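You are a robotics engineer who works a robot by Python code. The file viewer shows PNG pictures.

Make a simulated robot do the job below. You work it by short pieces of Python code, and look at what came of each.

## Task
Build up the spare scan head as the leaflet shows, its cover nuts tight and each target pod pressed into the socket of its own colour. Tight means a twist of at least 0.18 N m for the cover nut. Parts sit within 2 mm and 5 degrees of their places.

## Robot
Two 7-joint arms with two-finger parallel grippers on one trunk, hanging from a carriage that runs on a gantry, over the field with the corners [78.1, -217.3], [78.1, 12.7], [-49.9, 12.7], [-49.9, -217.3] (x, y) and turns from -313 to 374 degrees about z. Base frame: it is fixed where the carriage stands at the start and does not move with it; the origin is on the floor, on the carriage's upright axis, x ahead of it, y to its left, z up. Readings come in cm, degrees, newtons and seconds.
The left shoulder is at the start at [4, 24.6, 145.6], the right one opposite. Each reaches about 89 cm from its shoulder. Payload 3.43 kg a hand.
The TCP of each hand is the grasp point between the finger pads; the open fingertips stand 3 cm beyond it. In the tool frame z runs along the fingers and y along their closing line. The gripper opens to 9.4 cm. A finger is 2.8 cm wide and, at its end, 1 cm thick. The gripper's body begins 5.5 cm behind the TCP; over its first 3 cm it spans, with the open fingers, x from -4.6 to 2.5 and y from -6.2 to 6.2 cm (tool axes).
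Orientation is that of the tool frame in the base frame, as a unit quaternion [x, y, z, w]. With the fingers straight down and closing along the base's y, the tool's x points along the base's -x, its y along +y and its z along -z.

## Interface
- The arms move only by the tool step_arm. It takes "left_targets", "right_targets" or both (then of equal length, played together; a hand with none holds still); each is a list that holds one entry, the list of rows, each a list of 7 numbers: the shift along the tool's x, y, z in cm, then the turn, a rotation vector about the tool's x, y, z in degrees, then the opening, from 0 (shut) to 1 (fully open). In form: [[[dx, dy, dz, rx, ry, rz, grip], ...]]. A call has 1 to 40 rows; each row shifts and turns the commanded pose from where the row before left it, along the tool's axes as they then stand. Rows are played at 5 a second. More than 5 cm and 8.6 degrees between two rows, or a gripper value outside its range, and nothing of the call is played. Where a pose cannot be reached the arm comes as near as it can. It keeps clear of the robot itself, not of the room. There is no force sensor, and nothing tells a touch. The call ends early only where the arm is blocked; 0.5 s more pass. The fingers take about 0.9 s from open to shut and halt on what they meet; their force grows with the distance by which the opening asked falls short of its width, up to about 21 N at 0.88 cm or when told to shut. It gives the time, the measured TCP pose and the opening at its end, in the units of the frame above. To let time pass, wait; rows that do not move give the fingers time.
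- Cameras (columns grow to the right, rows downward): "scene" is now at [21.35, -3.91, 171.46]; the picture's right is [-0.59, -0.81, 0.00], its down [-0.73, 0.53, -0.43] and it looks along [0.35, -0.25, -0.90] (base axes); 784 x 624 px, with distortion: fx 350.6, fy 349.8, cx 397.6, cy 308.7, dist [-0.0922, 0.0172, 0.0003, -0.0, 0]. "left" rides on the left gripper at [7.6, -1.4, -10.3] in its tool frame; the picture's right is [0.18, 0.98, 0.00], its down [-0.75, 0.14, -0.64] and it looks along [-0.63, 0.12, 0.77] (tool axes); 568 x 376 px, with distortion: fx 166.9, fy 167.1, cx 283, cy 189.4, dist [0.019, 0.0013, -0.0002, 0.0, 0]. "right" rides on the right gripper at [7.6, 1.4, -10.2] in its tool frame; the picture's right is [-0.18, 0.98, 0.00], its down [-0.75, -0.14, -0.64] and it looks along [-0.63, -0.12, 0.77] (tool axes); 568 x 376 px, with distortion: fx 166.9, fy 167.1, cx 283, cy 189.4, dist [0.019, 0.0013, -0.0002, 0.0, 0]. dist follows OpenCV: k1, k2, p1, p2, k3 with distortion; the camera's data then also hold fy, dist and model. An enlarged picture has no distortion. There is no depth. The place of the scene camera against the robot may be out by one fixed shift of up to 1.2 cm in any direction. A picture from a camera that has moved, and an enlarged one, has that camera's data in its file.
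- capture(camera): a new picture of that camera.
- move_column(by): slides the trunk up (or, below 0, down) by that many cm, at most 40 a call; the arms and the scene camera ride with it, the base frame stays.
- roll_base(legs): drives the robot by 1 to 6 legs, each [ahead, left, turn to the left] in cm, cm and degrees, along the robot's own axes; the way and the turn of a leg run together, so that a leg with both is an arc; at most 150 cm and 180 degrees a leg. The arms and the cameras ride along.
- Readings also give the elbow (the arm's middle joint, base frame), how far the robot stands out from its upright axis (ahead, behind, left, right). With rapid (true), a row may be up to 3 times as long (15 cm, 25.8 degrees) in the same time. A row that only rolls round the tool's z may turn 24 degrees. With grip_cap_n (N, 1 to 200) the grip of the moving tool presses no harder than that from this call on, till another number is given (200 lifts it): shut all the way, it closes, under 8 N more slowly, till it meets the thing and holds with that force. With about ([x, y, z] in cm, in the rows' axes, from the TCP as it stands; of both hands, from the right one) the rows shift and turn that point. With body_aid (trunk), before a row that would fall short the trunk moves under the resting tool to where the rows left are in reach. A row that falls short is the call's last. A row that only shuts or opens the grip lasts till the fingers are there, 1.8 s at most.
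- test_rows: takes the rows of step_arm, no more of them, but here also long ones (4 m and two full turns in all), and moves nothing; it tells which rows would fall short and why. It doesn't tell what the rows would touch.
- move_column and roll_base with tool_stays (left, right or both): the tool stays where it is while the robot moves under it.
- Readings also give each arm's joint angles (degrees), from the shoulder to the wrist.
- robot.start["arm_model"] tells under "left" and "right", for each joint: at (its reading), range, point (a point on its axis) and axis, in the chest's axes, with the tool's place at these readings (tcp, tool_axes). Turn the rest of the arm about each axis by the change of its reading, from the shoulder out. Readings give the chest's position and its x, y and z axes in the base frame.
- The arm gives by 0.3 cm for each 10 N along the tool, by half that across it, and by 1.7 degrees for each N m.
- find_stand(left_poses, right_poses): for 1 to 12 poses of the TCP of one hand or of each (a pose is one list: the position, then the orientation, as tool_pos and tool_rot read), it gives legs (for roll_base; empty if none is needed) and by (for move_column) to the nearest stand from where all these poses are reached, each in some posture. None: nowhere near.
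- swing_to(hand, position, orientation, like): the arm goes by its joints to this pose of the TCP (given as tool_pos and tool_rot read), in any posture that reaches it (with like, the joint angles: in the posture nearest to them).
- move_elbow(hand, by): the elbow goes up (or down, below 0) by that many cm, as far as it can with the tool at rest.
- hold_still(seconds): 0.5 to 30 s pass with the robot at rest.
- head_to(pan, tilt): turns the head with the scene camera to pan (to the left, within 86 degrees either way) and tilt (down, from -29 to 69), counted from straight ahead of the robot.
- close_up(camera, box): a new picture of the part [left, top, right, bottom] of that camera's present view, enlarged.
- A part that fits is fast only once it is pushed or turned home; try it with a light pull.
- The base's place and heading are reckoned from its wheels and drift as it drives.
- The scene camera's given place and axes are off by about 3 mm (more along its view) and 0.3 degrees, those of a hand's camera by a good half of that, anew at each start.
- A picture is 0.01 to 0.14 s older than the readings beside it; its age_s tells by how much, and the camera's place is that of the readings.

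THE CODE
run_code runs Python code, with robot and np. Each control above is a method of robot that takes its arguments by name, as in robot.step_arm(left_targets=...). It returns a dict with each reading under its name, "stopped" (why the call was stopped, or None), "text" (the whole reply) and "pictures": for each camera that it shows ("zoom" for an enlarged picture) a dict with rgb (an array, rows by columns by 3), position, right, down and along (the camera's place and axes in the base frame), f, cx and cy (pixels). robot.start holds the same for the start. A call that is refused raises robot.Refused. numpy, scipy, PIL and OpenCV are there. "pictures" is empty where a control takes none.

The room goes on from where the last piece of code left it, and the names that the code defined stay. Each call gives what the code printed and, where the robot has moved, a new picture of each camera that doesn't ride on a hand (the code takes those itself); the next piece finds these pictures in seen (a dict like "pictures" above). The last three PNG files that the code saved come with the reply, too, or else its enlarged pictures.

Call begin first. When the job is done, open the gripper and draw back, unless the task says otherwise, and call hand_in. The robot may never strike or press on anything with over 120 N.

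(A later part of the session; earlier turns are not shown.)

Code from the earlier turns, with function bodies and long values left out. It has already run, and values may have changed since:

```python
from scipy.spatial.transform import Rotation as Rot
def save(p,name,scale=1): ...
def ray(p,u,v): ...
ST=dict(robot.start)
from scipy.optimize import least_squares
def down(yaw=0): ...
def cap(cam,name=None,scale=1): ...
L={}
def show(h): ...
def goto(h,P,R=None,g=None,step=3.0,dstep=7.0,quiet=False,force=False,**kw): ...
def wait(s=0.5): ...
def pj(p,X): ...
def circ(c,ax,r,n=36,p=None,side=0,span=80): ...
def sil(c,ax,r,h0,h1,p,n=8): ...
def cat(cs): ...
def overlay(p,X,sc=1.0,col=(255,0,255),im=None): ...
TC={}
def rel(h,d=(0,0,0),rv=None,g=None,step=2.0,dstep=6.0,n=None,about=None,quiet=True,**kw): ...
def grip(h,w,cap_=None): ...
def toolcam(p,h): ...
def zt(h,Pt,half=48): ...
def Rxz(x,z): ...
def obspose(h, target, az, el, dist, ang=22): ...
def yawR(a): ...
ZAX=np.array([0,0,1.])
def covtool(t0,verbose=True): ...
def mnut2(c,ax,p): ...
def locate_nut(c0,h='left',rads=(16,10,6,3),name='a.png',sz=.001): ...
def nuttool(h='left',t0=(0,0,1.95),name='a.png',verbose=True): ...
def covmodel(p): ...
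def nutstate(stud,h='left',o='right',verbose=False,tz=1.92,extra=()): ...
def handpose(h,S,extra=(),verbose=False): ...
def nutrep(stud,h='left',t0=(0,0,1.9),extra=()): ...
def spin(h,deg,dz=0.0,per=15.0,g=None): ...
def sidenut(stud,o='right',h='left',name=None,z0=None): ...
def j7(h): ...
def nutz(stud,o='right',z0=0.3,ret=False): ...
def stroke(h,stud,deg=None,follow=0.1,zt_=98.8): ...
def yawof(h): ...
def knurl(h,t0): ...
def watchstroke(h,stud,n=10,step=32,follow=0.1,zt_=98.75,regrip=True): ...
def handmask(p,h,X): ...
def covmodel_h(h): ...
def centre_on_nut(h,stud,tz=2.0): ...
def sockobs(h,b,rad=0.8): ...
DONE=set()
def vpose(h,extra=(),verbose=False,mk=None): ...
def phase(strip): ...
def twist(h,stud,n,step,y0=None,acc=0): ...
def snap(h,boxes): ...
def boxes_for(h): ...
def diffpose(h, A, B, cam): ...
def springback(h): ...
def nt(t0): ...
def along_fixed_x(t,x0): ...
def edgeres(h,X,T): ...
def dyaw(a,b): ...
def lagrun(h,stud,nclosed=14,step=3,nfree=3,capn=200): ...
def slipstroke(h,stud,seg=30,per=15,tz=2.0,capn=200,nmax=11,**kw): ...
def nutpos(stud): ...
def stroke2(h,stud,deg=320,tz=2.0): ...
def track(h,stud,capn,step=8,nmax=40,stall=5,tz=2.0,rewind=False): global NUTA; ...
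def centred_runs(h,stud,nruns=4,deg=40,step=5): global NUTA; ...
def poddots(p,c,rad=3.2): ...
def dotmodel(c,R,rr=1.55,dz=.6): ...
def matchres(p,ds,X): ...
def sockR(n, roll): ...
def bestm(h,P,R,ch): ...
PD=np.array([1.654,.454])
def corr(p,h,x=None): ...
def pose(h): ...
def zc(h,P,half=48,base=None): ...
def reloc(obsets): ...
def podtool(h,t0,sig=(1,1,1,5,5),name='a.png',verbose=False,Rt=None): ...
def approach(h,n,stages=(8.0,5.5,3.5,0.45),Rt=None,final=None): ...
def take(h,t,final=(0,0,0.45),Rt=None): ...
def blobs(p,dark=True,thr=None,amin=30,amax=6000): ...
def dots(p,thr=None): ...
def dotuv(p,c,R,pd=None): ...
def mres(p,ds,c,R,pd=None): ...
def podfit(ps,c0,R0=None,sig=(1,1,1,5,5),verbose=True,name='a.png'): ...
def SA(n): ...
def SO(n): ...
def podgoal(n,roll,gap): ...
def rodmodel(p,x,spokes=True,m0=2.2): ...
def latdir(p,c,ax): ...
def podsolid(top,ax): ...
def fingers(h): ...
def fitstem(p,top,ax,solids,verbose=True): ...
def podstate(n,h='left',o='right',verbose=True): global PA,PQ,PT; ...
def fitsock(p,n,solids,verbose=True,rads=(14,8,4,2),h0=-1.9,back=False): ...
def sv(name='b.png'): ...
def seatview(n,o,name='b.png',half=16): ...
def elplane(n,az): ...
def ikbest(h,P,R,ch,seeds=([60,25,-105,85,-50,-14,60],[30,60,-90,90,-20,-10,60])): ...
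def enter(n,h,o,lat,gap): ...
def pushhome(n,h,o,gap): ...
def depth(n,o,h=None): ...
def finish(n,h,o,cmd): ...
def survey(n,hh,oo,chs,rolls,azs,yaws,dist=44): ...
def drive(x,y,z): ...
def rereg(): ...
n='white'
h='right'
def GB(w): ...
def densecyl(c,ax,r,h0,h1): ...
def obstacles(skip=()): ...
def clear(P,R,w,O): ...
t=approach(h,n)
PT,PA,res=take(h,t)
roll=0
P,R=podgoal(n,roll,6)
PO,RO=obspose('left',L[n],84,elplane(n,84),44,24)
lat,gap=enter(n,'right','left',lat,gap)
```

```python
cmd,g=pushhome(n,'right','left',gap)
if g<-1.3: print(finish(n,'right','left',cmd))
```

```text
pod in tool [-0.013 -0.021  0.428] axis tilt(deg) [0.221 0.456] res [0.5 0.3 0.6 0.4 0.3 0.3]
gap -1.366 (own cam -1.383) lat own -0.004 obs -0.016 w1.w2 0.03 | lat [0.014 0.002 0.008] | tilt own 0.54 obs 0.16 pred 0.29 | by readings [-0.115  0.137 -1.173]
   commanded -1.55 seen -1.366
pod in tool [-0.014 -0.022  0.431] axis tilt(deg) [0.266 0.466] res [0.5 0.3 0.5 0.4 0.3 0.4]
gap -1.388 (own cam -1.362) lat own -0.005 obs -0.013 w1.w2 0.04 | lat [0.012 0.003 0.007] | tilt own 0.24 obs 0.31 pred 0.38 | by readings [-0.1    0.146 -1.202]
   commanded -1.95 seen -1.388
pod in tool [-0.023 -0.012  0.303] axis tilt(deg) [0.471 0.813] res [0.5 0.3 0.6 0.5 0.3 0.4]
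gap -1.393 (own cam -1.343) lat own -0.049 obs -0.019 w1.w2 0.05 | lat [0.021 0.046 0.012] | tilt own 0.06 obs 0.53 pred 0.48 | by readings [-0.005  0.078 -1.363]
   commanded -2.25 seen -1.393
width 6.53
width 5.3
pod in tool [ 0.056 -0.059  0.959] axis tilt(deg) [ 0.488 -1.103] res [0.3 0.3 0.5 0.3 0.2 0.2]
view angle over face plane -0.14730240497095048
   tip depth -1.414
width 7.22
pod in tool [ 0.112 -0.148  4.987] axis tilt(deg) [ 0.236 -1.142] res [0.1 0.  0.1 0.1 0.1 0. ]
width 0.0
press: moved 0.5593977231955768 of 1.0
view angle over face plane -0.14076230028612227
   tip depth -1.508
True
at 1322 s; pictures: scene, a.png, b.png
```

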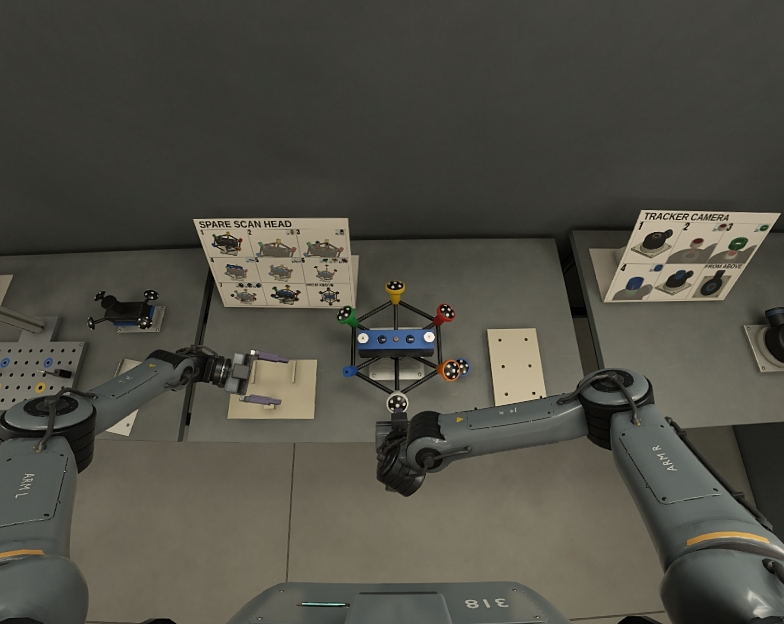

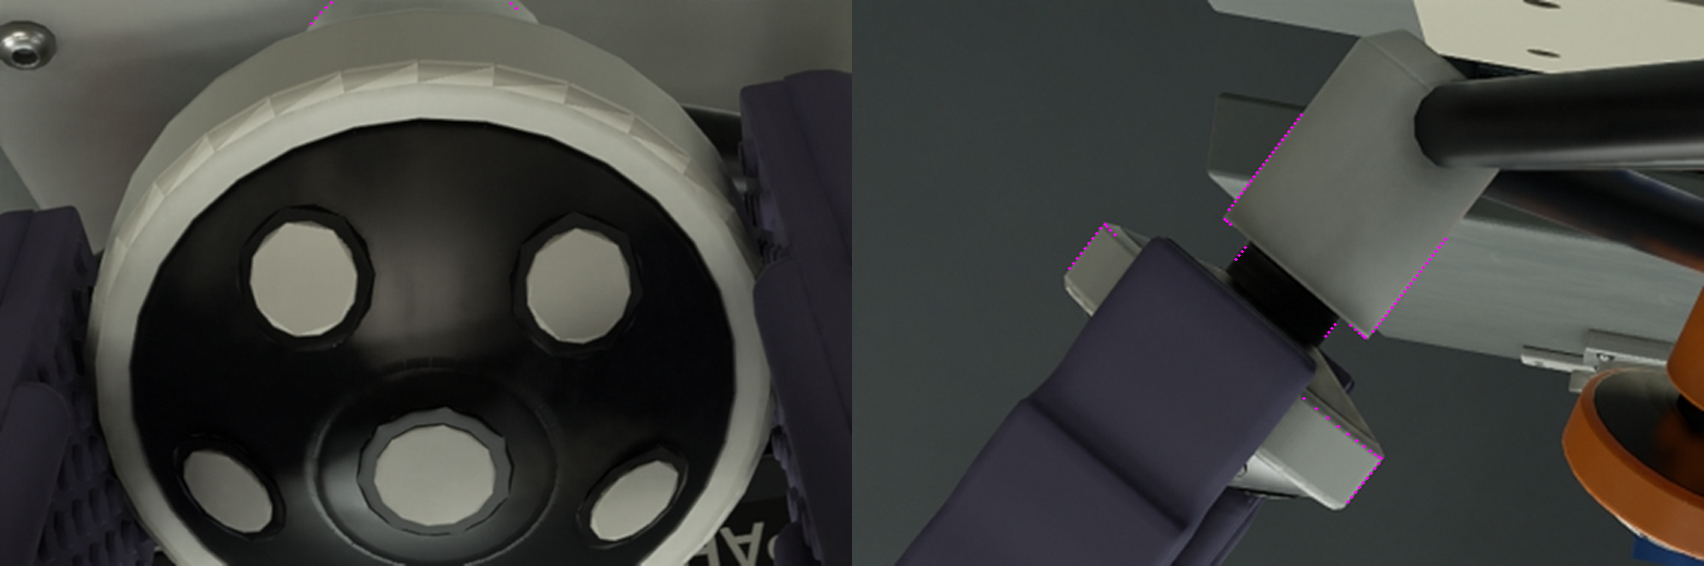

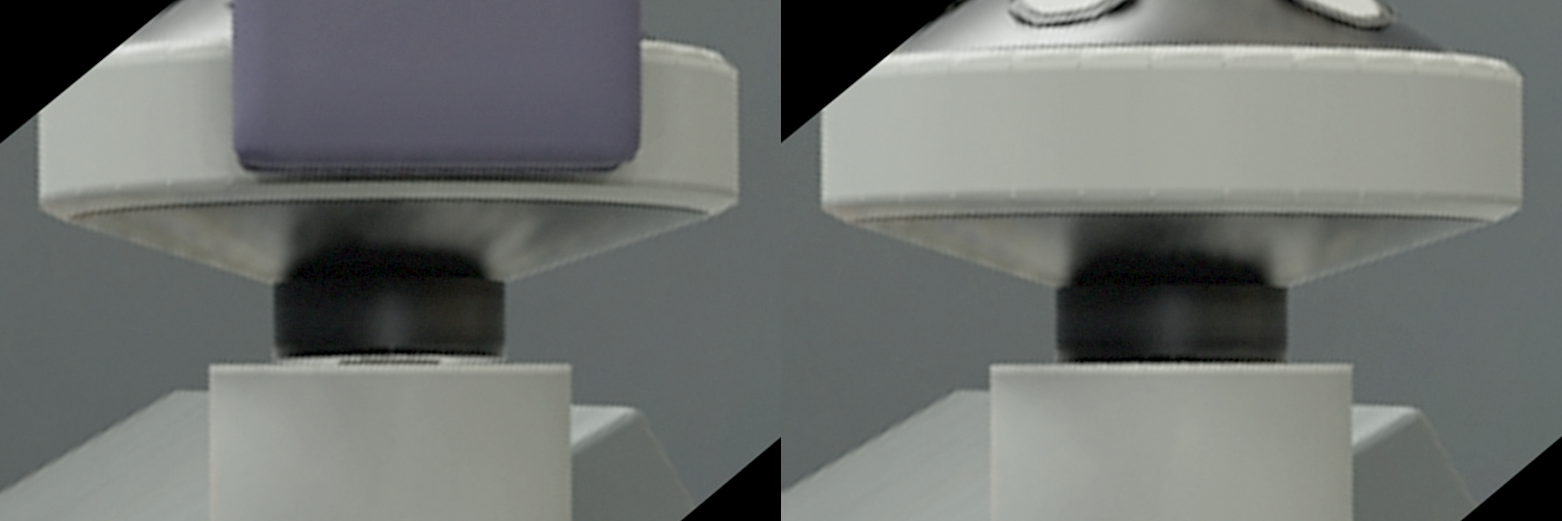

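```python
DONE.add('white'); rel('right',SA(n)*2+[0,-2,4],step=2); rel('left',[0,0,12],step=2)
n='blue'; YB=115
RP=down(YB)*Rot.from_euler('y',-30,degrees=True); rc=L['bluepod']-[0,0,1.57]; PP=rc-RP.apply([0,0,1.8]); a0=RP.inv().apply(ZAX); print(a0,RP.inv().apply(L['bluepod']-PP))
O=obstacles(('blue',)); print('pick',min(clear(PP-RP.apply([0,0,dz]),RP,7.0,O) for dz in np.arange(0,14,1.)))
RI=down(120); PI=SO(n)+SA(n)*(3.25-1.57)-RI.apply([0,0,1.8]); print(RI.apply(a0),SA(n)); print('ins',clear(PI,RI,5.3,O),clear(PI,RI,7.2,O))
for ch in([25,-73,157],[34,-66,157],[40,-66,155],[40,-58,155],[45,-62,155],[34,-52,157]):
    ch=np.array(ch,float); print('CH',ch)
    for nm,P,R in(('pick',PP,RP),('ins',PI,RI),('ins+8',PI+SA(n)*8,RI)):
        m,q,pts=ikbest('right',P,R,ch); print('  ',nm,round(m),None if q is None else (q.round(0),pts[3].round(0),pts[5].round(0)))
    for az,el,d in((55,6,38),(65,6,38),(165,3,38),(185,3,38)):
        P,R=obspose('left',L[n],az,el,d,24); m,q,pts=ikbest('left',P,R,ch); cam=P+R.apply(TC['left'][0]); w2=latdir({'position':cam},SO(n),SA(n))[1]; w1=latdir({'position':PI+RI.apply(TC['right'][0])},SO(n),SA(n))[1]
        print('   obs',az,P.round(0),round(m),round(w1@w2,2),None if q is None else (q.round(0),pts[3].round(0),pts[5].round(0)))
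```

```text
[-0.5   -0.    -0.866] [-0.785 -0.     0.44 ]
pick [(2.3, 'pod orange', 1), (4.0, 'sock orange', 1), (4.4, 'rack', 6)]
[-0.25   0.433  0.866] [-0.25   0.433  0.866]
ins [(1.3, 'sock blue', 5), (2.6, 'rod blue', 5), (2.6, 'rod green', 7)] [(2.2, 'sock blue', 5), (2.9, 'rod blue', 5), (2.9, 'rod green', 7)]
CH [ 25. -73. 157.]
   pick 1 (array([  42.,    6., -146.,   10.,   -0.,   53.,   39.]), array([ 50., -99., 130.]), array([  72., -101.,  101.]))
   ins 5 (array([ 29., -18., -51.,  36., -28., -65., -42.]), array([ 46., -85., 130.]), array([ 65., -60., 114.]))
   ins+8 2 (array([ 39., -21., -63.,  39., -62., -60.,   0.]), array([ 50., -83., 134.]), array([ 63., -56., 121.]))
   obs 55 [ 81. -41.  97.] -1 -0.43 None
   obs 65 [ 77. -38.  97.] -1 -0.57 None
   obs 165 [ 41. -52.  96.] 31 -0.55 (array([-30.,  38., -63.,  88.,  53.,  11.,  32.]), array([ 16., -30., 132.]), array([ 25., -48., 104.]))
   obs 185 [ 40. -61.  96.] 27 -0.25 (array([-39.,  10., -49.,  81.,  57.,  15.,  21.]), array([ 10., -45., 129.]), array([ 23., -62., 104.]))
CH [ 34. -66. 157.]
   pick 41 (array([  41.,   30., -105.,   43.,  -36.,   26.,   -8.]), array([  58., -105.,  133.]), array([  72., -101.,  101.]))
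   ins 22 (array([ 41.,  -1., -93.,  64., -62., -42.,  26.]), array([ 60., -87., 131.]), array([ 65., -60., 114.]))
   ins+8 15 (array([  58.,   -8., -109.,   76.,  -68.,  -27.,   54.]), array([ 65., -83., 139.]), array([ 63., -56., 121.]))
   obs 55 [ 81. -41.  97.] -1 -0.43 None
   obs 65 [ 77. -38.  97.] -1 -0.57 None
   obs 165 [ 41. -52.  96.] 28 -0.55 (array([-38.,  26., -62.,  82.,  56.,  20.,  24.]), array([ 20., -29., 131.]), array([ 25., -48., 104.]))
   obs 185 [ 40. -61.  96.] 21 -0.25 (array([-45.,  -2., -48.,  68.,  61.,  30.,  22.]), array([ 16., -45., 131.]), array([ 23., -62., 104.]))
CH [ 40. -66. 155.]
   pick 48 (array([ 36.,  42., -98.,  64., -36.,  14.,  -8.]), array([  60., -111.,  133.]), array([  72., -101.,  101.]))
   ins 19 (array([  46.,   -1., -104.,   77.,  -65.,  -40.,   45.]), array([ 68., -87., 131.]), array([ 65., -60., 114.]))
   ins+8 12 (array([  61.,  -11., -114.,   87.,  -70.,  -28.,   68.]), array([ 72., -82., 138.]), array([ 63., -56., 121.]))
   obs 55 [ 81. -41.  97.] 12 -0.43 (array([  58.,   23., -135.,   33.,  -22.,   81.,    7.]), array([ 70., -30., 136.]), array([ 90., -27., 107.]))
   obs 65 [ 77. -38.  97.] 28 -0.57 (array([  55.,   35., -119.,   46.,  -38.,   68.,   -5.]), array([ 67., -24., 137.]), array([ 84., -23., 107.]))
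   obs 165 [ 41. -52.  96.] 20 -0.55 (array([-46.,  26., -61.,  82.,  59.,  26.,  23.]), array([ 22., -29., 132.]), array([ 25., -48., 104.]))
   obs 185 [ 40. -61.  96.] 15 -0.25 (array([-51.,  -3., -47.,  67.,  63.,  37.,  23.]), array([ 19., -46., 132.]), array([ 23., -62., 104.]))
CH [ 40. -58. 155.]
   pick 46 (array([  37.,   45., -101.,   57.,  -36.,   23.,  -14.]), array([  59., -104.,  134.]), array([  72., -101.,  101.]))
   ins 22 (array([  49.,   12., -108.,   90.,  -62.,  -40.,   45.]), array([ 69., -87., 132.]), array([ 65., -60., 114.]))
   ins+8 18 (array([  64.,    1., -118.,  101.,  -66.,  -30.,   70.]), array([ 74., -80., 139.]), array([ 63., -56., 121.]))
   obs 55 [ 81. -41.  97.] 19 -0.43 (array([  58.,   19., -128.,   38.,  -32.,   72.,    4.]), array([ 71., -25., 136.]), array([ 90., -27., 107.]))
   obs 65 [ 77. -38.  97.] 37 -0.57 (array([  53.,   34., -110.,   55.,  -40.,   57.,   -0.]), array([ 67., -17., 136.]), array([ 84., -23., 107.]))
   obs 165 [ 41. -52.  96.] 22 -0.55 (array([-44.,  15., -63.,  77.,  58.,  26.,  17.]), array([ 22., -27., 130.]), array([ 25., -48., 104.]))
   obs 185 [ 40. -61.  96.] 6 -0.25 (array([-50., -17., -41.,  55.,  58.,  48.,  18.]), array([ 21., -45., 133.]), array([ 23., -62., 104.]))
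CH [ 45. -62. 155.]
   pick 50 (array([ 31.,  49., -97.,  69., -33.,  13., -11.]), array([  62., -110.,  134.]), array([  72., -101.,  101.]))
   ins 19 (array([  44.,    5., -108.,   89.,  -65.,  -45.,   51.]), array([ 72., -87., 130.]), array([ 65., -60., 114.]))
   ins+8 14 (array([  60.,   -8., -119.,   98.,  -70.,  -33.,   77.]), array([ 77., -79., 137.]), array([ 63., -56., 121.]))
   obs 55 [ 81. -41.  97.] 26 -0.43 (array([  57.,   29., -121.,   49.,  -44.,   63.,   -9.]), array([ 74., -23., 137.]), array([ 90., -27., 107.]))
   obs 65 [ 77. -38.  97.] 39 -0.57 (array([  50.,   43., -108.,   63.,  -42.,   53.,   -5.]), array([ 69., -17., 137.]), array([ 84., -23., 107.]))
   obs 165 [ 41. -52.  96.] 17 -0.55 (array([-49.,  17., -60.,  73.,  60.,  34.,  22.]), array([ 25., -30., 132.]), array([ 25., -48., 104.]))
   obs 185 [ 40. -61.  96.] 9 -0.25 (array([-53., -14., -39.,  53.,  61.,  52.,  25.]), array([ 24., -48., 134.]), array([ 23., -62., 104.]))
CH [ 34. -52. 157.]
   pick 19 (array([  40.,   28., -128.,   21.,  -16.,   53.,    3.]), array([ 56., -90., 132.]), array([  72., -101.,  101.]))
   ins 28 (array([  49.,   20., -105.,   85.,  -56.,  -35.,   29.]), array([ 62., -85., 135.]), array([ 65., -60., 114.]))
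   ins+8 22 (array([  63.,   14., -115.,   98.,  -62.,  -30.,   53.]), array([ 67., -82., 141.]), array([ 63., -56., 121.]))
   obs 55 [ 81. -41.  97.] -1 -0.43 None
   obs 65 [ 77. -38.  97.] 25 -0.57 (array([  53.,   17., -122.,   33.,  -21.,   69.,   18.]), array([ 64., -20., 136.]), array([ 84., -23., 107.]))
   obs 165 [ 41. -52.  96.] 29 -0.55 (array([-37.,   7., -62.,  72.,  54.,  22.,  13.]), array([ 19., -26., 129.]), array([ 25., -48., 104.]))
   obs 185 [ 40. -61.  96.] -1 -0.25 None
at 1325 s; pictures: scene
```

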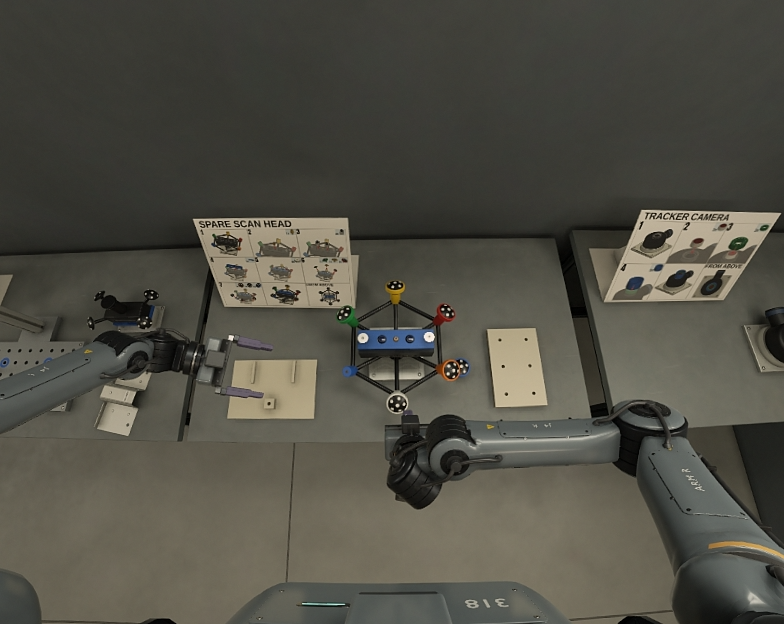

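```python
h='right'
goto('right',[52,-100,110],down(60),g=7/9.4)
drive(40,-57,155)
goto('right',[72,-101,104],RP); goto('right',PP-RP.apply([0,0,12]),RP); wait()
FIN=RP.inv().apply(L['bluepod']-PP); Rt=Rxz([1,0,0],a0)
t,a,res=podtool(h,FIN+[0,0,12],Rt=Rt); show(h)
b=cap('right'); save(b,'b.png',1.5)
```

```text
err [-0.162  0.091 -0.03 ] [ 0.454  0.13  -0.261] q [48.3, 61.9, -86.3, 124.6, -71.0, -34.0, 85.5] w 6.96
None
None
chest [ 40.06 -57.15 154.96]
left [ 77.356 -26.682 106.45 ] rot vs down [-51.842 -46.733 -85.15 ] w 9.37 q [61.9, 62.3, -116.9, 79.7, -15.3, 55.6, 24.5] t 1330.4
right [ 66.86  -84.141 107.92 ] rot vs down [ 0.36  -0.12  59.739] w 6.96 q [48.1, 61.8, -86.2, 124.5, -71.0, -34.2, 85.6] t 1330.4
err [-0.242 -0.011 -0.03 ] [ 0.047  0.087 -0.033] q [49.6, 69.1, -87.1, 80.0, -62.3, 21.0, -18.8] w 6.96
err [ 0.305 -0.14   0.022] [0.031 0.062 0.026] q [43.6, 59.2, -91.8, 70.1, -51.9, 21.2, -19.0] w 6.96
pod in tool [-1.066  0.159 12.683] axis tilt(deg) [-28.475  -0.014] res [0.1 0.1 0.1 0.1 0.1 0.1]
right [ 70.558 -98.001  95.12 ] rot vs down [ 30.085 -19.097 111.96 ] w 6.96 q [43.6, 59.3, -91.7, 70.2, -51.9, 21.1, -18.9] t 1334.6
at 1335 s; pictures: scene, a.png, b.png
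```

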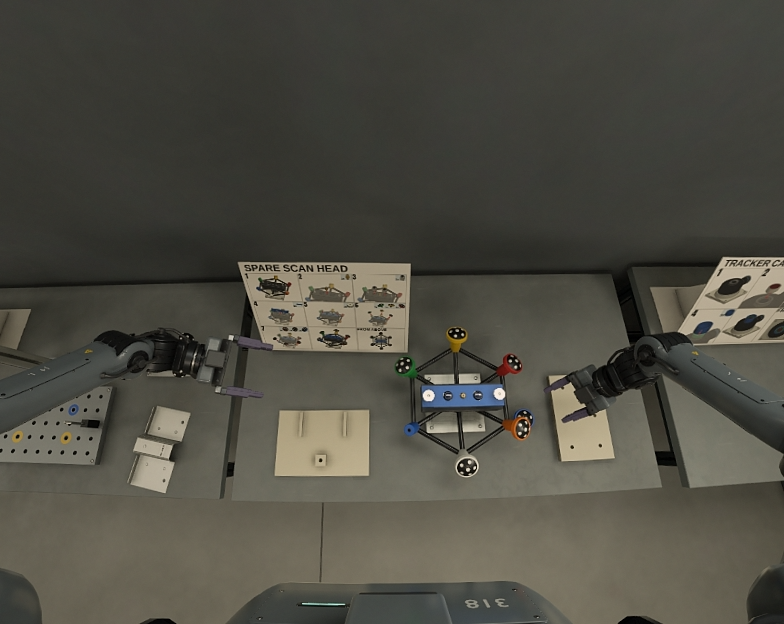

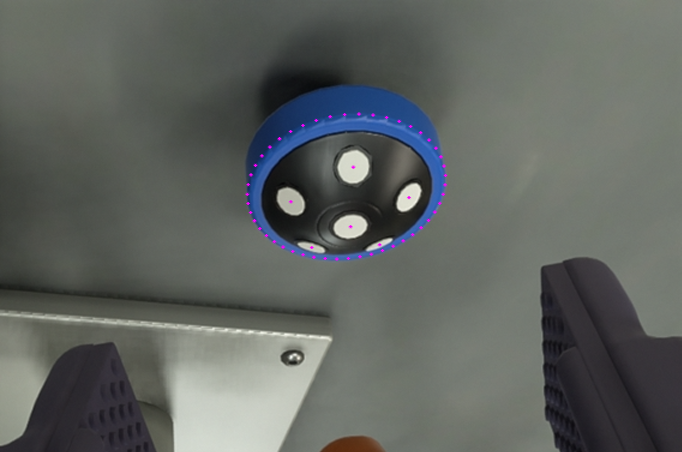

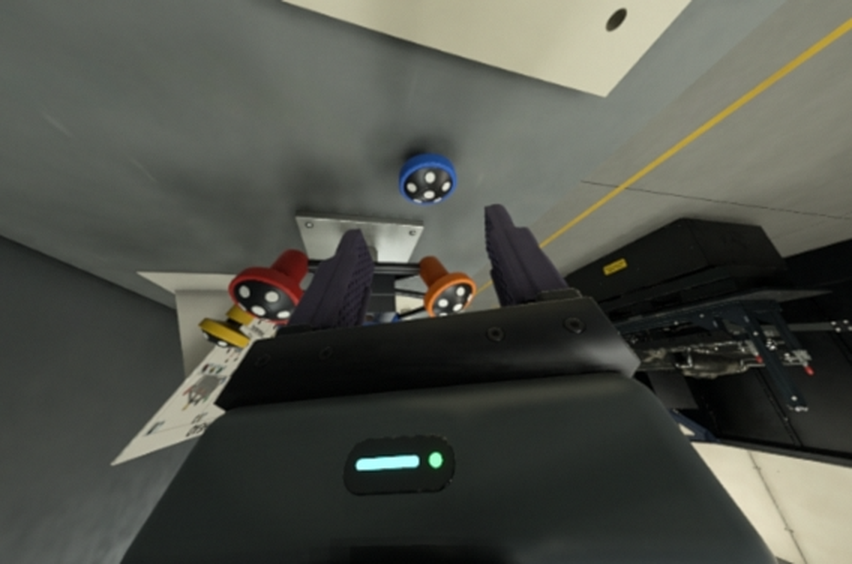

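```python
t=approach(h,n,stages=(8.4,5.5,3.6,2.0,FIN[2]),final=FIN); print(t); show(h); save(cap('right'),'b.png',1.5)
```

```text
pod in tool [-0.792 -0.027  8.349] axis tilt(deg) [-28.361   0.042] res [0.2 0.2 0.3 0.3 0.1 0.2]
pod in tool [-0.727 -0.011  5.468] axis tilt(deg) [-28.534  -0.034] res [0.2 0.1 0.2 0.2 0.1 0.2]
pod in tool [-0.905  0.054  3.712] axis tilt(deg) [-28.161  -0.241] res [ 0.4  0.3  0.5 36.1  0.1  0.4]
pod in tool [0.198 0.122 0.637] axis tilt(deg) [-36.599   7.011] res [ 2.   0.3 36.8  8.7  3.3 27.7]
UNEXPECTED
None
right [ 67.849 -92.951  86.04 ] rot vs down [ 30.085 -19.097 111.96 ] w 6.96 q [35.2, 46.6, -92.7, 57.4, -43.2, 20.5, -19.3] t 1340.5
at 1341 s; pictures: scene, a.png, b.png
```

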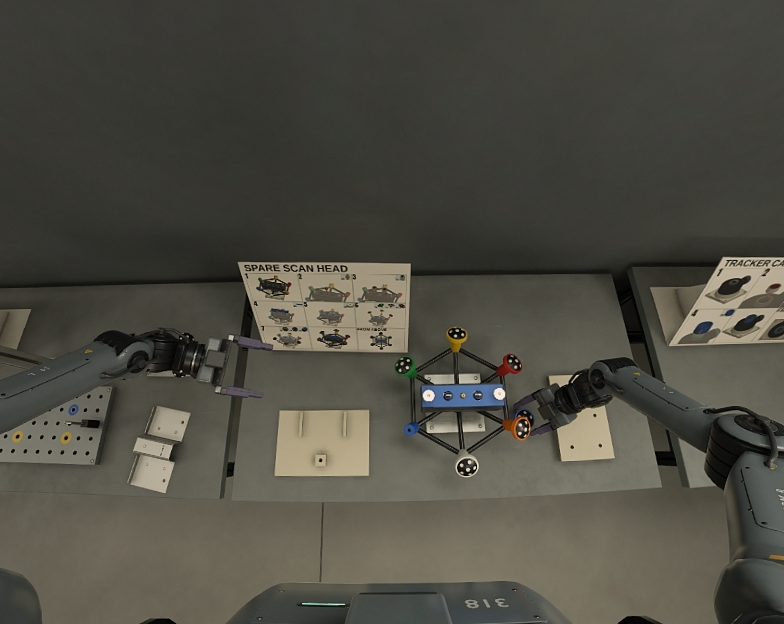

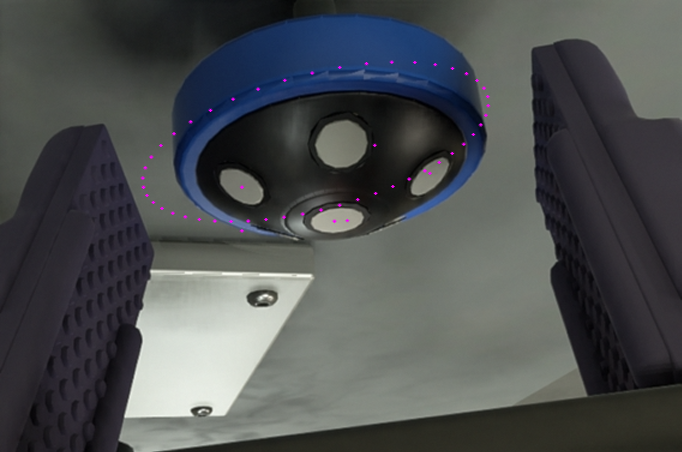

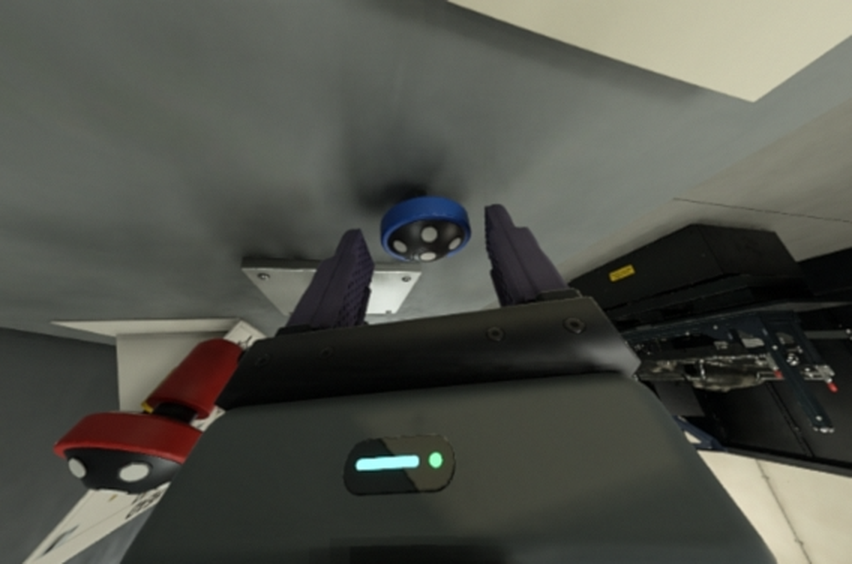

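```python
z=toolcam(zt(h,FIN+[0,0,2.5],66),h); print(np.round(poddots(z,FIN+[0,0,2.3],3.5),1)); print(pj(z,np.array([FIN*[1,1,0]+[0,0,2.0]])))
```

```text
[[218.5 258.8  15.3  26.2  84. ]
 [280.8 194.5  19.2  43.2  83.6]
 [194.1 194.8   5.   50.3 112.1]
 [201.4 166.3  22.2  39.7 123.4]
 [358.2 158.2  16.9  38.9  45.3]
 [284.5 130.9  38.   41.9  68.8]
 [345.5 123.9  24.3  30.6  24.4]
 [246.5 120.3  19.7  36.7   3.3]]
[[281.057 198.123]]
at 1341 s; pictures: 4484_zoom.png
```

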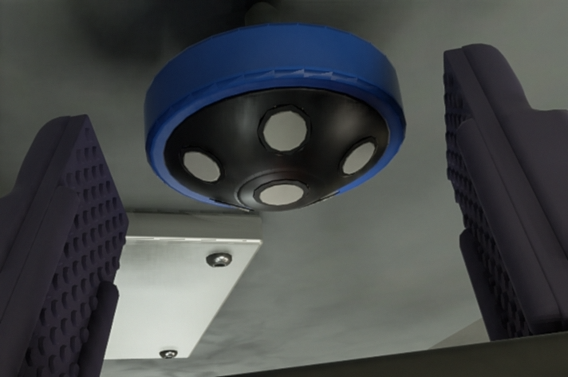

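```python
podtool0=podtool
def podtool2(h,t0,sig=(.5,.5,.5,3,3),name='a.png',verbose=False,Rt=None):
    R0=Rt; t0=np.array(t0,float); a0_=R0.apply(ZAX)
    z=toolcam(zt(h,t0-a0_*1.8,66),h); ds=poddots(z,t0-a0_*.4,3.5); D=np.array(ds)[:,:2]
    def mR(x): return Rot.from_rotvec(np.radians(R0.apply([x[3],x[4],0])))*R0*yawR(x[5])
    an=np.radians(np.arange(5)*72); N=np.vstack([[0,0,1],np.c_[.5*np.cos(an),.5*np.sin(an),.866*np.ones(5)]])
    def vis(x):
        v=z['position']-x[:3]; v/=np.linalg.norm(v); return mR(x).apply(N)@v>np.cos(np.radians(73))
    def rs(x): return mres(z,ds,x[:3],mR(x))
    cands=[]
    for d in ds:
        o,w=ray(z,d[0],d[1]); c=o+w*((t0-o)@w)
        if np.linalg.norm(c-t0)<.7: cands+=[np.r_[c,0,0,a] for a in range(0,72,3)]
    x=min(cands,key=lambda x:np.minimum(np.linalg.norm(rs(x),axis=1),15)[vis(x)].mean()); k=vis(x)
    pr=lambda y:(y[:5]-np.r_[t0,0,0])/np.array(sig)
    rob=lambda r,sc:np.sign(r)*sc*np.sqrt(np.log1p((r/sc)**2))
    for sc in(5,1.2): x=least_squares(lambda y:np.r_[rob(rs(y)[k].ravel(),sc)/.4,pr(y)],x).x
    def em(y):
        a=mR(y).apply(ZAX); return cat([circ(y[:3]-a*2.05,a,2.66,30,z,1,50)]+sil(y[:3],a,.39,-4.4,-4.0,z,4))
    res=np.linalg.norm(rs(x),axis=1); ax=mR(x).apply(ZAX)
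    if name: save(overlay(z,np.vstack([dotmodel(x[:3],mR(x),*PD)[k],circ(x[:3]-ax*1.1,ax,2.7,48)[0],em(x)[0]]),1.6),name)
    print('pod in tool',x[:3],'axis',np.degrees(np.arcsin(ax[:2])),'res',res[k].round(1)); return x[:3],ax,res
podtool=podtool2
t,a,res=podtool(h,FIN*[1,1,0]+[0,0,2.0],Rt=Rt)
```

```text
pod in tool [-0.634  0.023  1.892] axis [-29.637  -0.123] res [0.1 0.1 0.1 0. ]
at 1341 s; pictures: a.png
```

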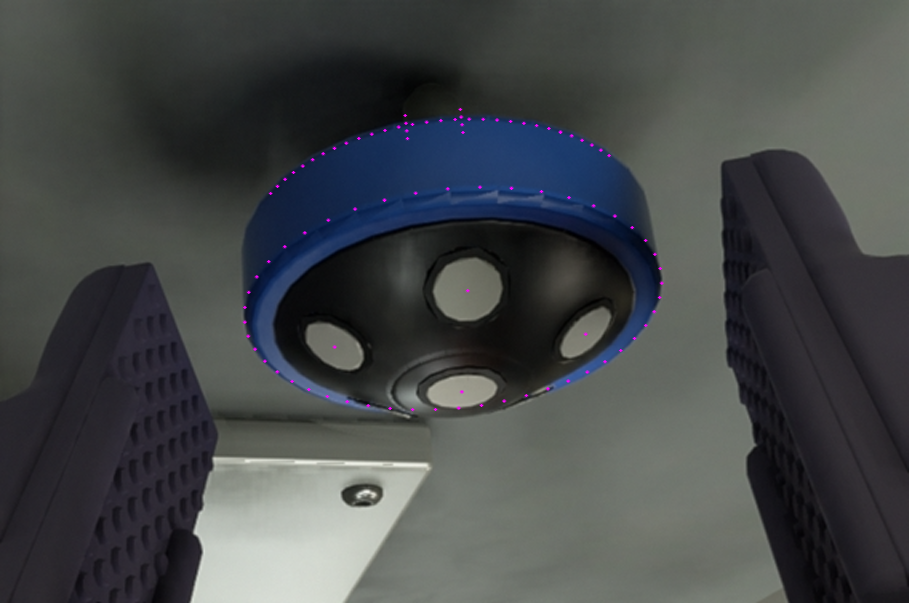

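```python
R=pose(h)[1]; rel(h,R.apply((t-FIN)*[.7,.7,1]),step=.7); wait()
t,a,res=podtool(h,FIN,Rt=Rt)
```

```text
pod in tool [-0.791  0.008  0.512] axis [-29.602  -0.006] res [0.1 0.1 0.1 0. ]
at 1342 s; pictures: scene, a.png
```

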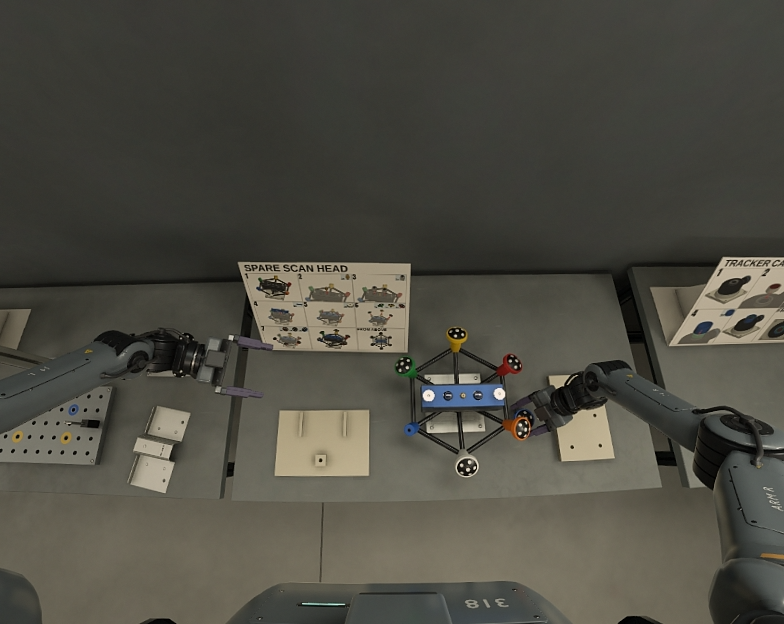

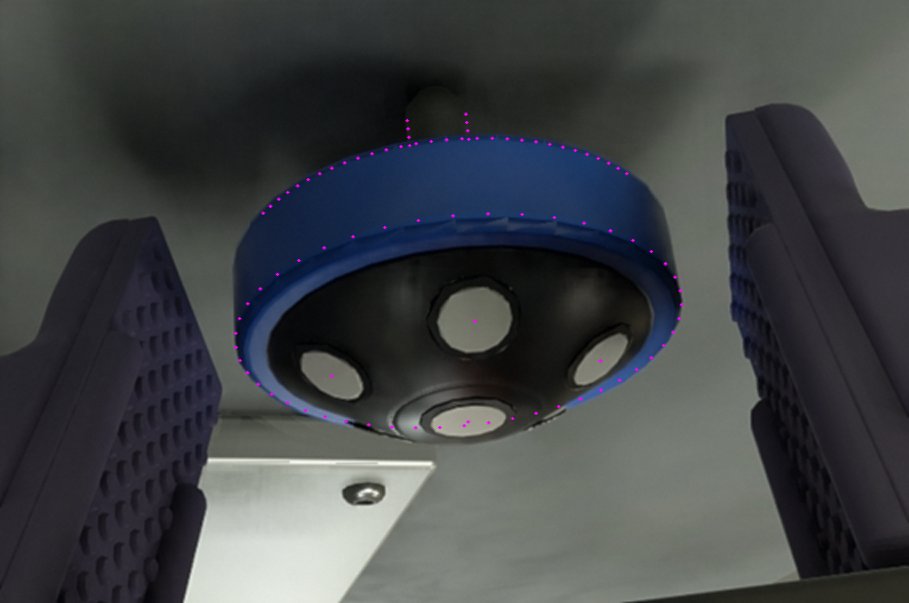

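```python
grip(h,0,7); grip(h,0,200); assert 5.1<ST[h+'_gripper_width']<5.5
rel(h,RP.apply([0,0,-1.5]),step=.5); wait(); PT,PA,res=podtool(h,t,Rt=Rt); assert (res<1).sum()>=4
rel(h,RP.apply([0,0,-12]),step=2); rel(h,[0,0,10],step=3)
def podgoalR(n,R,gap):
    a=R.apply(PA); v=np.cross(a,SA(n)); R=Rot.from_rotvec(v/np.linalg.norm(v)*np.arctan2(np.linalg.norm(v),a@SA(n)))*R
    return SO(n)+SA(n)*gap-R.apply(PT-PA*4.65),R
P,R=podgoalR(n,RI,6); print(P)
goto(h,[64,-80,107],R); goto(h,[P[0],P[1],107],R); goto(h,P,R); wait()
PO,RO=obspose('left',L[n],60,6,38,24); print(PO)
goto('left',PO+[0,0,7],RO); goto('left',PO,RO); wait()
PT,PA,res=podtool(h,PT,Rt=Rt); rereg()
```

```text
width 5.26
width 5.22
pod in tool [-0.839 -0.043  0.568] axis [-29.498   0.069] res [ 0.1  0.1 82.   0. ]
Traceback (most recent call last):
  File "code161", line 2, in <module>
    rel(h,RP.apply([0,0,-1.5]),step=.5); wait(); PT,PA,res=podtool(h,t,Rt=Rt); assert (res<1).sum()>=4
                                                                                      ^^^^^^^^^^^^^^^^
AssertionError
at 1346 s; pictures: scene, a.png
```

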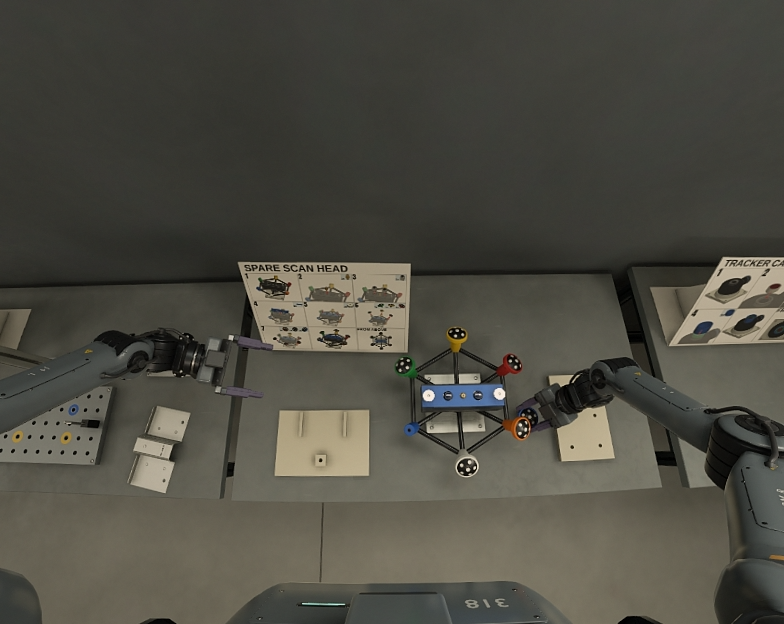

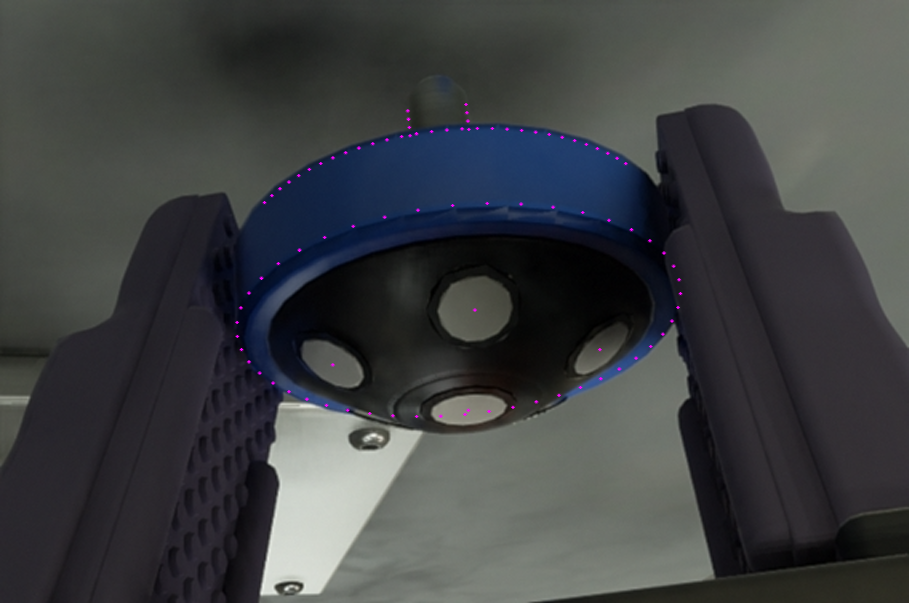

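```python
rel(h,RP.apply([0,0,-12]),step=2); rel(h,[0,0,10],step=3)
def podgoalR(n,R,gap):
    a=R.apply(PA); v=np.cross(a,SA(n)); R=Rot.from_rotvec(v/np.linalg.norm(v)*np.arctan2(np.linalg.norm(v),a@SA(n)))*R
    return SO(n)+SA(n)*gap-R.apply(PT-PA*4.65),R
P,R=podgoalR(n,RI,6); print(P)
goto(h,[64,-80,107],R); goto(h,[P[0],P[1],107],R); goto(h,P,R); wait()
PO,RO=obspose('left',L[n],60,6,38,24); print(PO)
goto('left',PO+[0,0,7],RO); goto('left',PO,RO); wait()
t,a,res=podtool(h,PT,Rt=Rt); rereg()
```

```text
[ 62.778 -56.437 101.344]
err [ 0.14 -0.1  -0.25] [-0.018  0.095  0.012] q [49.2, 54.2, -92.4, 126.1, -73.1, -40.1, 35.5] w 5.22
err [-0.294  0.237  0.14 ] [-0.034 -0.161  0.013] q [72.7, 0.0, -117.8, 110.1, -70.1, -25.8, 79.2] w 5.22
err [ 0.055 -0.233 -0.044] [ 0.123 -0.119  0.013] q [67.7, 0.2, -123.0, 101.5, -62.1, -28.5, 70.1] w 5.22
[ 78.987 -39.292  97.046]
err [ 0.038 -0.04  -0.036] [0.071 0.105 0.214] q [68.9, 37.4, -125.0, 70.5, -25.8, 57.1, 16.2] w 9.37
err [ 0.078 -0.21   0.104] [-0.122 -0.187  0.121] q [59.3, 28.5, -125.4, 52.9, -21.7, 62.9, 13.9] w 9.37
pod in tool [-0.825 -0.043  0.553] axis [-29.048  -0.287] res [0.2 0.1 0.1 0. ]
left 0
right 0
reloc [0. 0. 0.] res px []
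at 1357 s; pictures: scene, a.png, c.png
```

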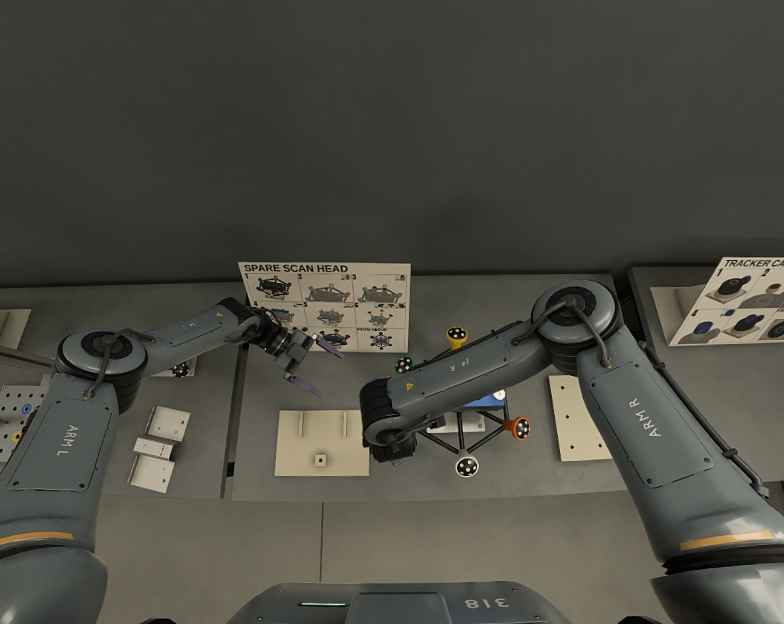

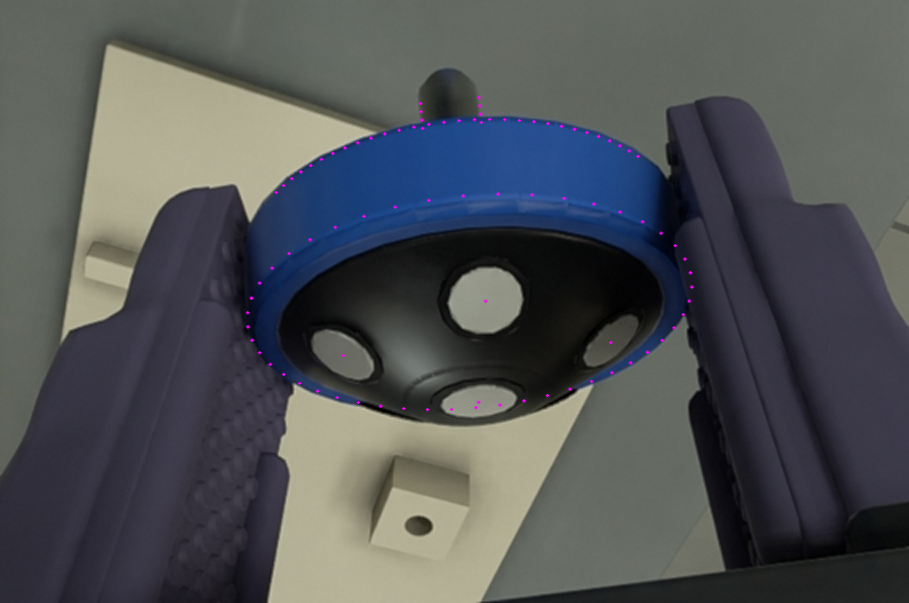

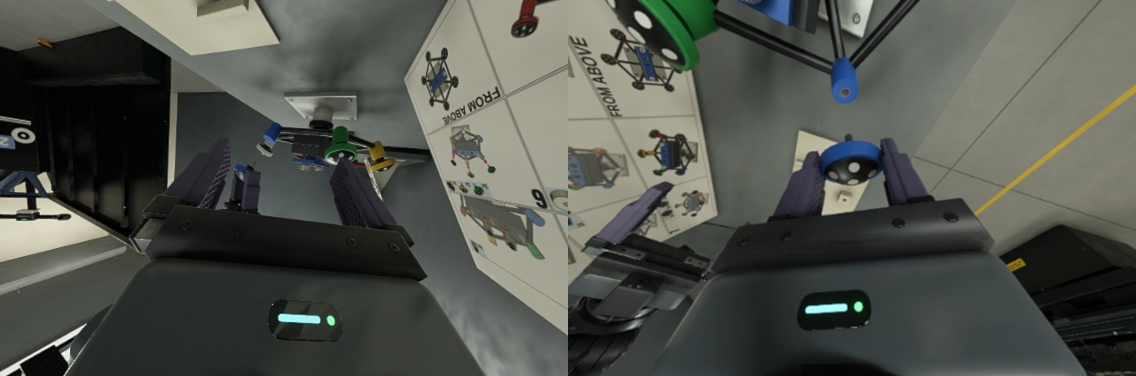

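```python
PT,PA=t,a
goto(h,*podgoalR(n,RI,2.0),step=1); wait()
lat,gap=podstate(n,'right','left'); sv();
```

```text
err [-0.188  0.182  0.06 ] [ 0.173 -0.181 -0.163] q [65.0, 1.8, -125.9, 97.2, -56.9, -30.0, 64.2] w 5.22
pod in tool [-0.844 -0.046  0.574] axis [-28.929  -0.304] res [0.2 0.1 0.1 0. ]
fit [-0.152  0.108  0.124  3.401] sd [0.002 0.016 0.017 0.03 ] n 96 inl 0.83 med 0.45
fit [ 0.133  0.046 -0.092  3.4  ] sd [0.003 0.026 0.071 0.03 ] n 85 inl 0.85 med 0.35
fit [-0.156 -0.167  0.532 -0.075] sd [0.006 0.026 0.158 0.104] n 57 inl 0.91 med 0.26
gap 2.023 (own cam 1.964) lat own -0.121 obs 0.048 w1.w2 -0.51 | lat [-0.106 -0.061  0.   ] | tilt own -0.03 obs 0.41 pred -0.12 | by readings [-0.078  0.228  2.191]
at 1359 s; pictures: scene, a.png, b.png
```

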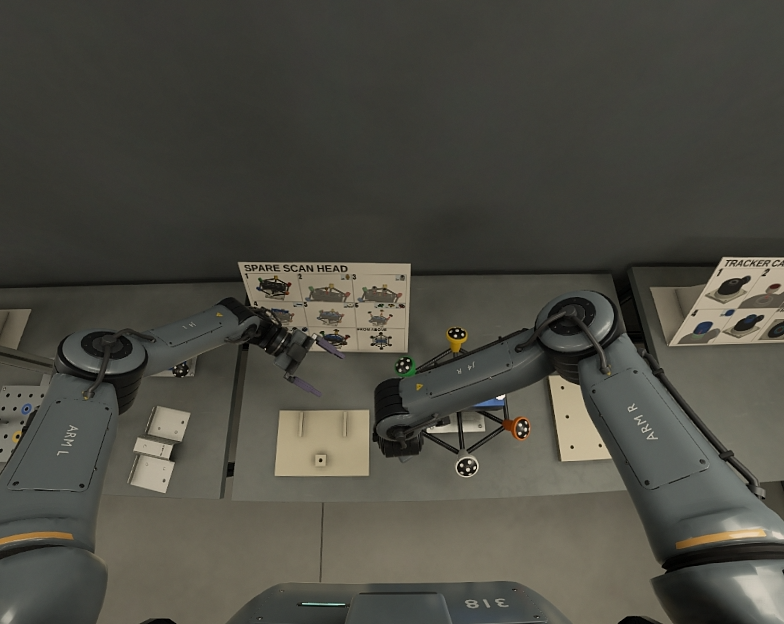

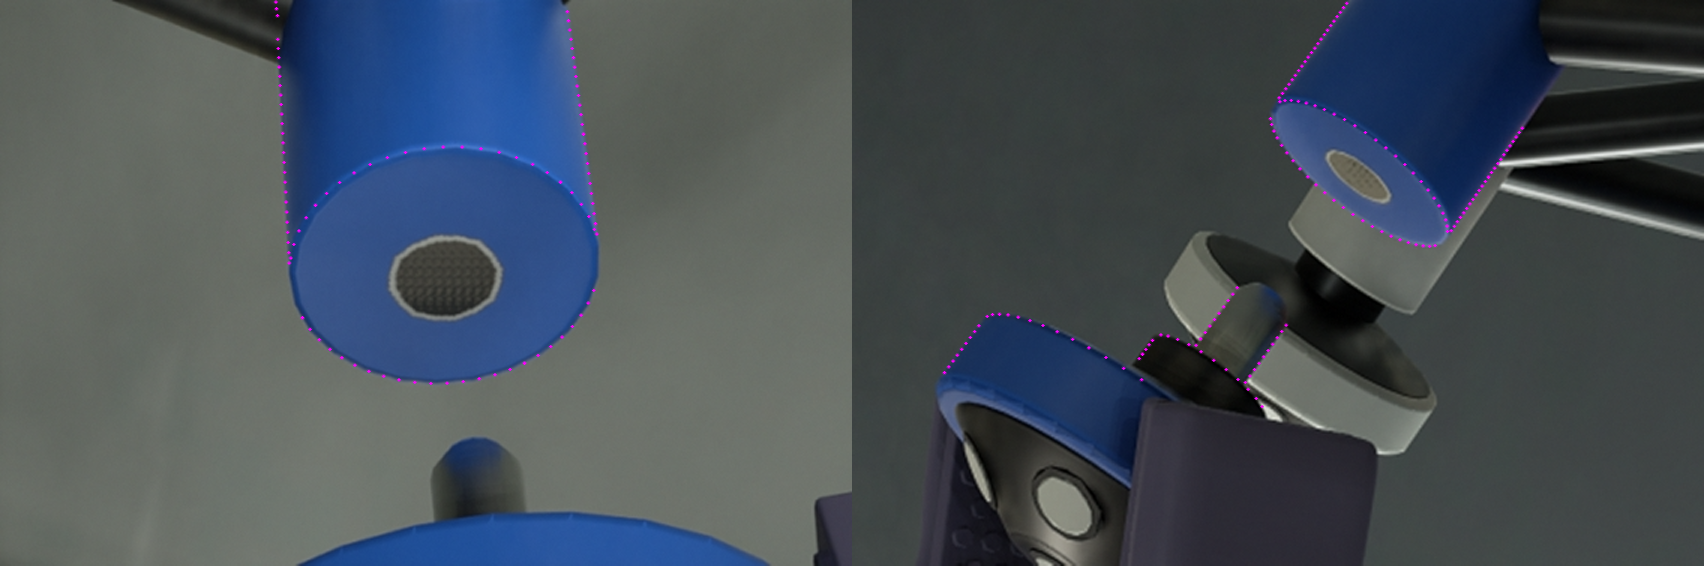

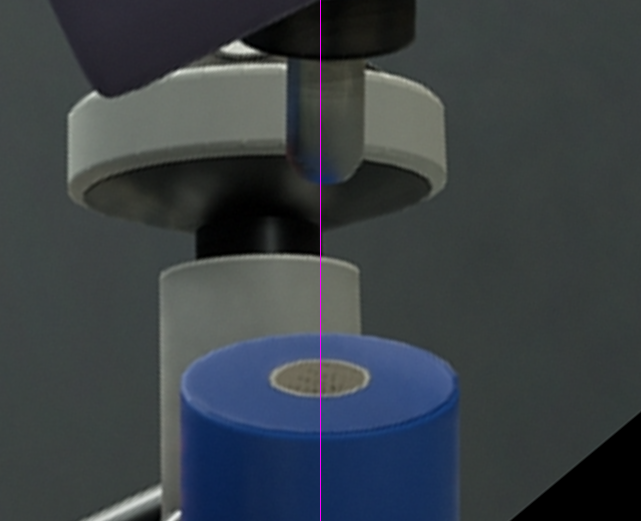

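```python
rel(h,-lat*.8-SA(n)*(gap-.7),step=.5); wait()
lat,gap=podstate(n,'right','left')
lat,gap=enter(n,'right','left',lat,gap)
```

```text
pod in tool [-0.848 -0.047  0.579] axis [-28.847  -0.34 ] res [0.4 0.2 0.2 0. ]
fit [-0.159 -0.025  0.059  3.4  ] sd [0.002 0.017 0.017 0.03 ] n 88 inl 0.84 med 0.4
fit [ 0.142  0.046 -0.055  3.4  ] sd [0.003 0.026 0.07  0.03 ] n 90 inl 0.67 med 0.32
fit [-0.082 -0.004  0.323  0.056] sd [0.007 0.034 0.181 0.119] n 54 inl 0.91 med 0.51
gap 0.763 (own cam 0.673) lat own -0.011 obs 0.009 w1.w2 -0.50 | lat [-0.012 -0.002 -0.003] | tilt own -0.05 obs 0.11 pred -0.21 | by readings [0.036 0.106 0.767]
pod in tool [-0.795 -0.041  0.531] axis [-28.264  -0.327] res [0.1 0.  0.  0. ]
gap -0.651 (own cam -0.712) lat own -0.009 obs 0.014 w1.w2 -0.49 | lat [-0.012  0.005 -0.006] | tilt own 0.33 obs -0.76 pred -0.78 | by readings [-0.134  0.159 -0.503]
at 1362 s; pictures: scene, a.png, b.png
```

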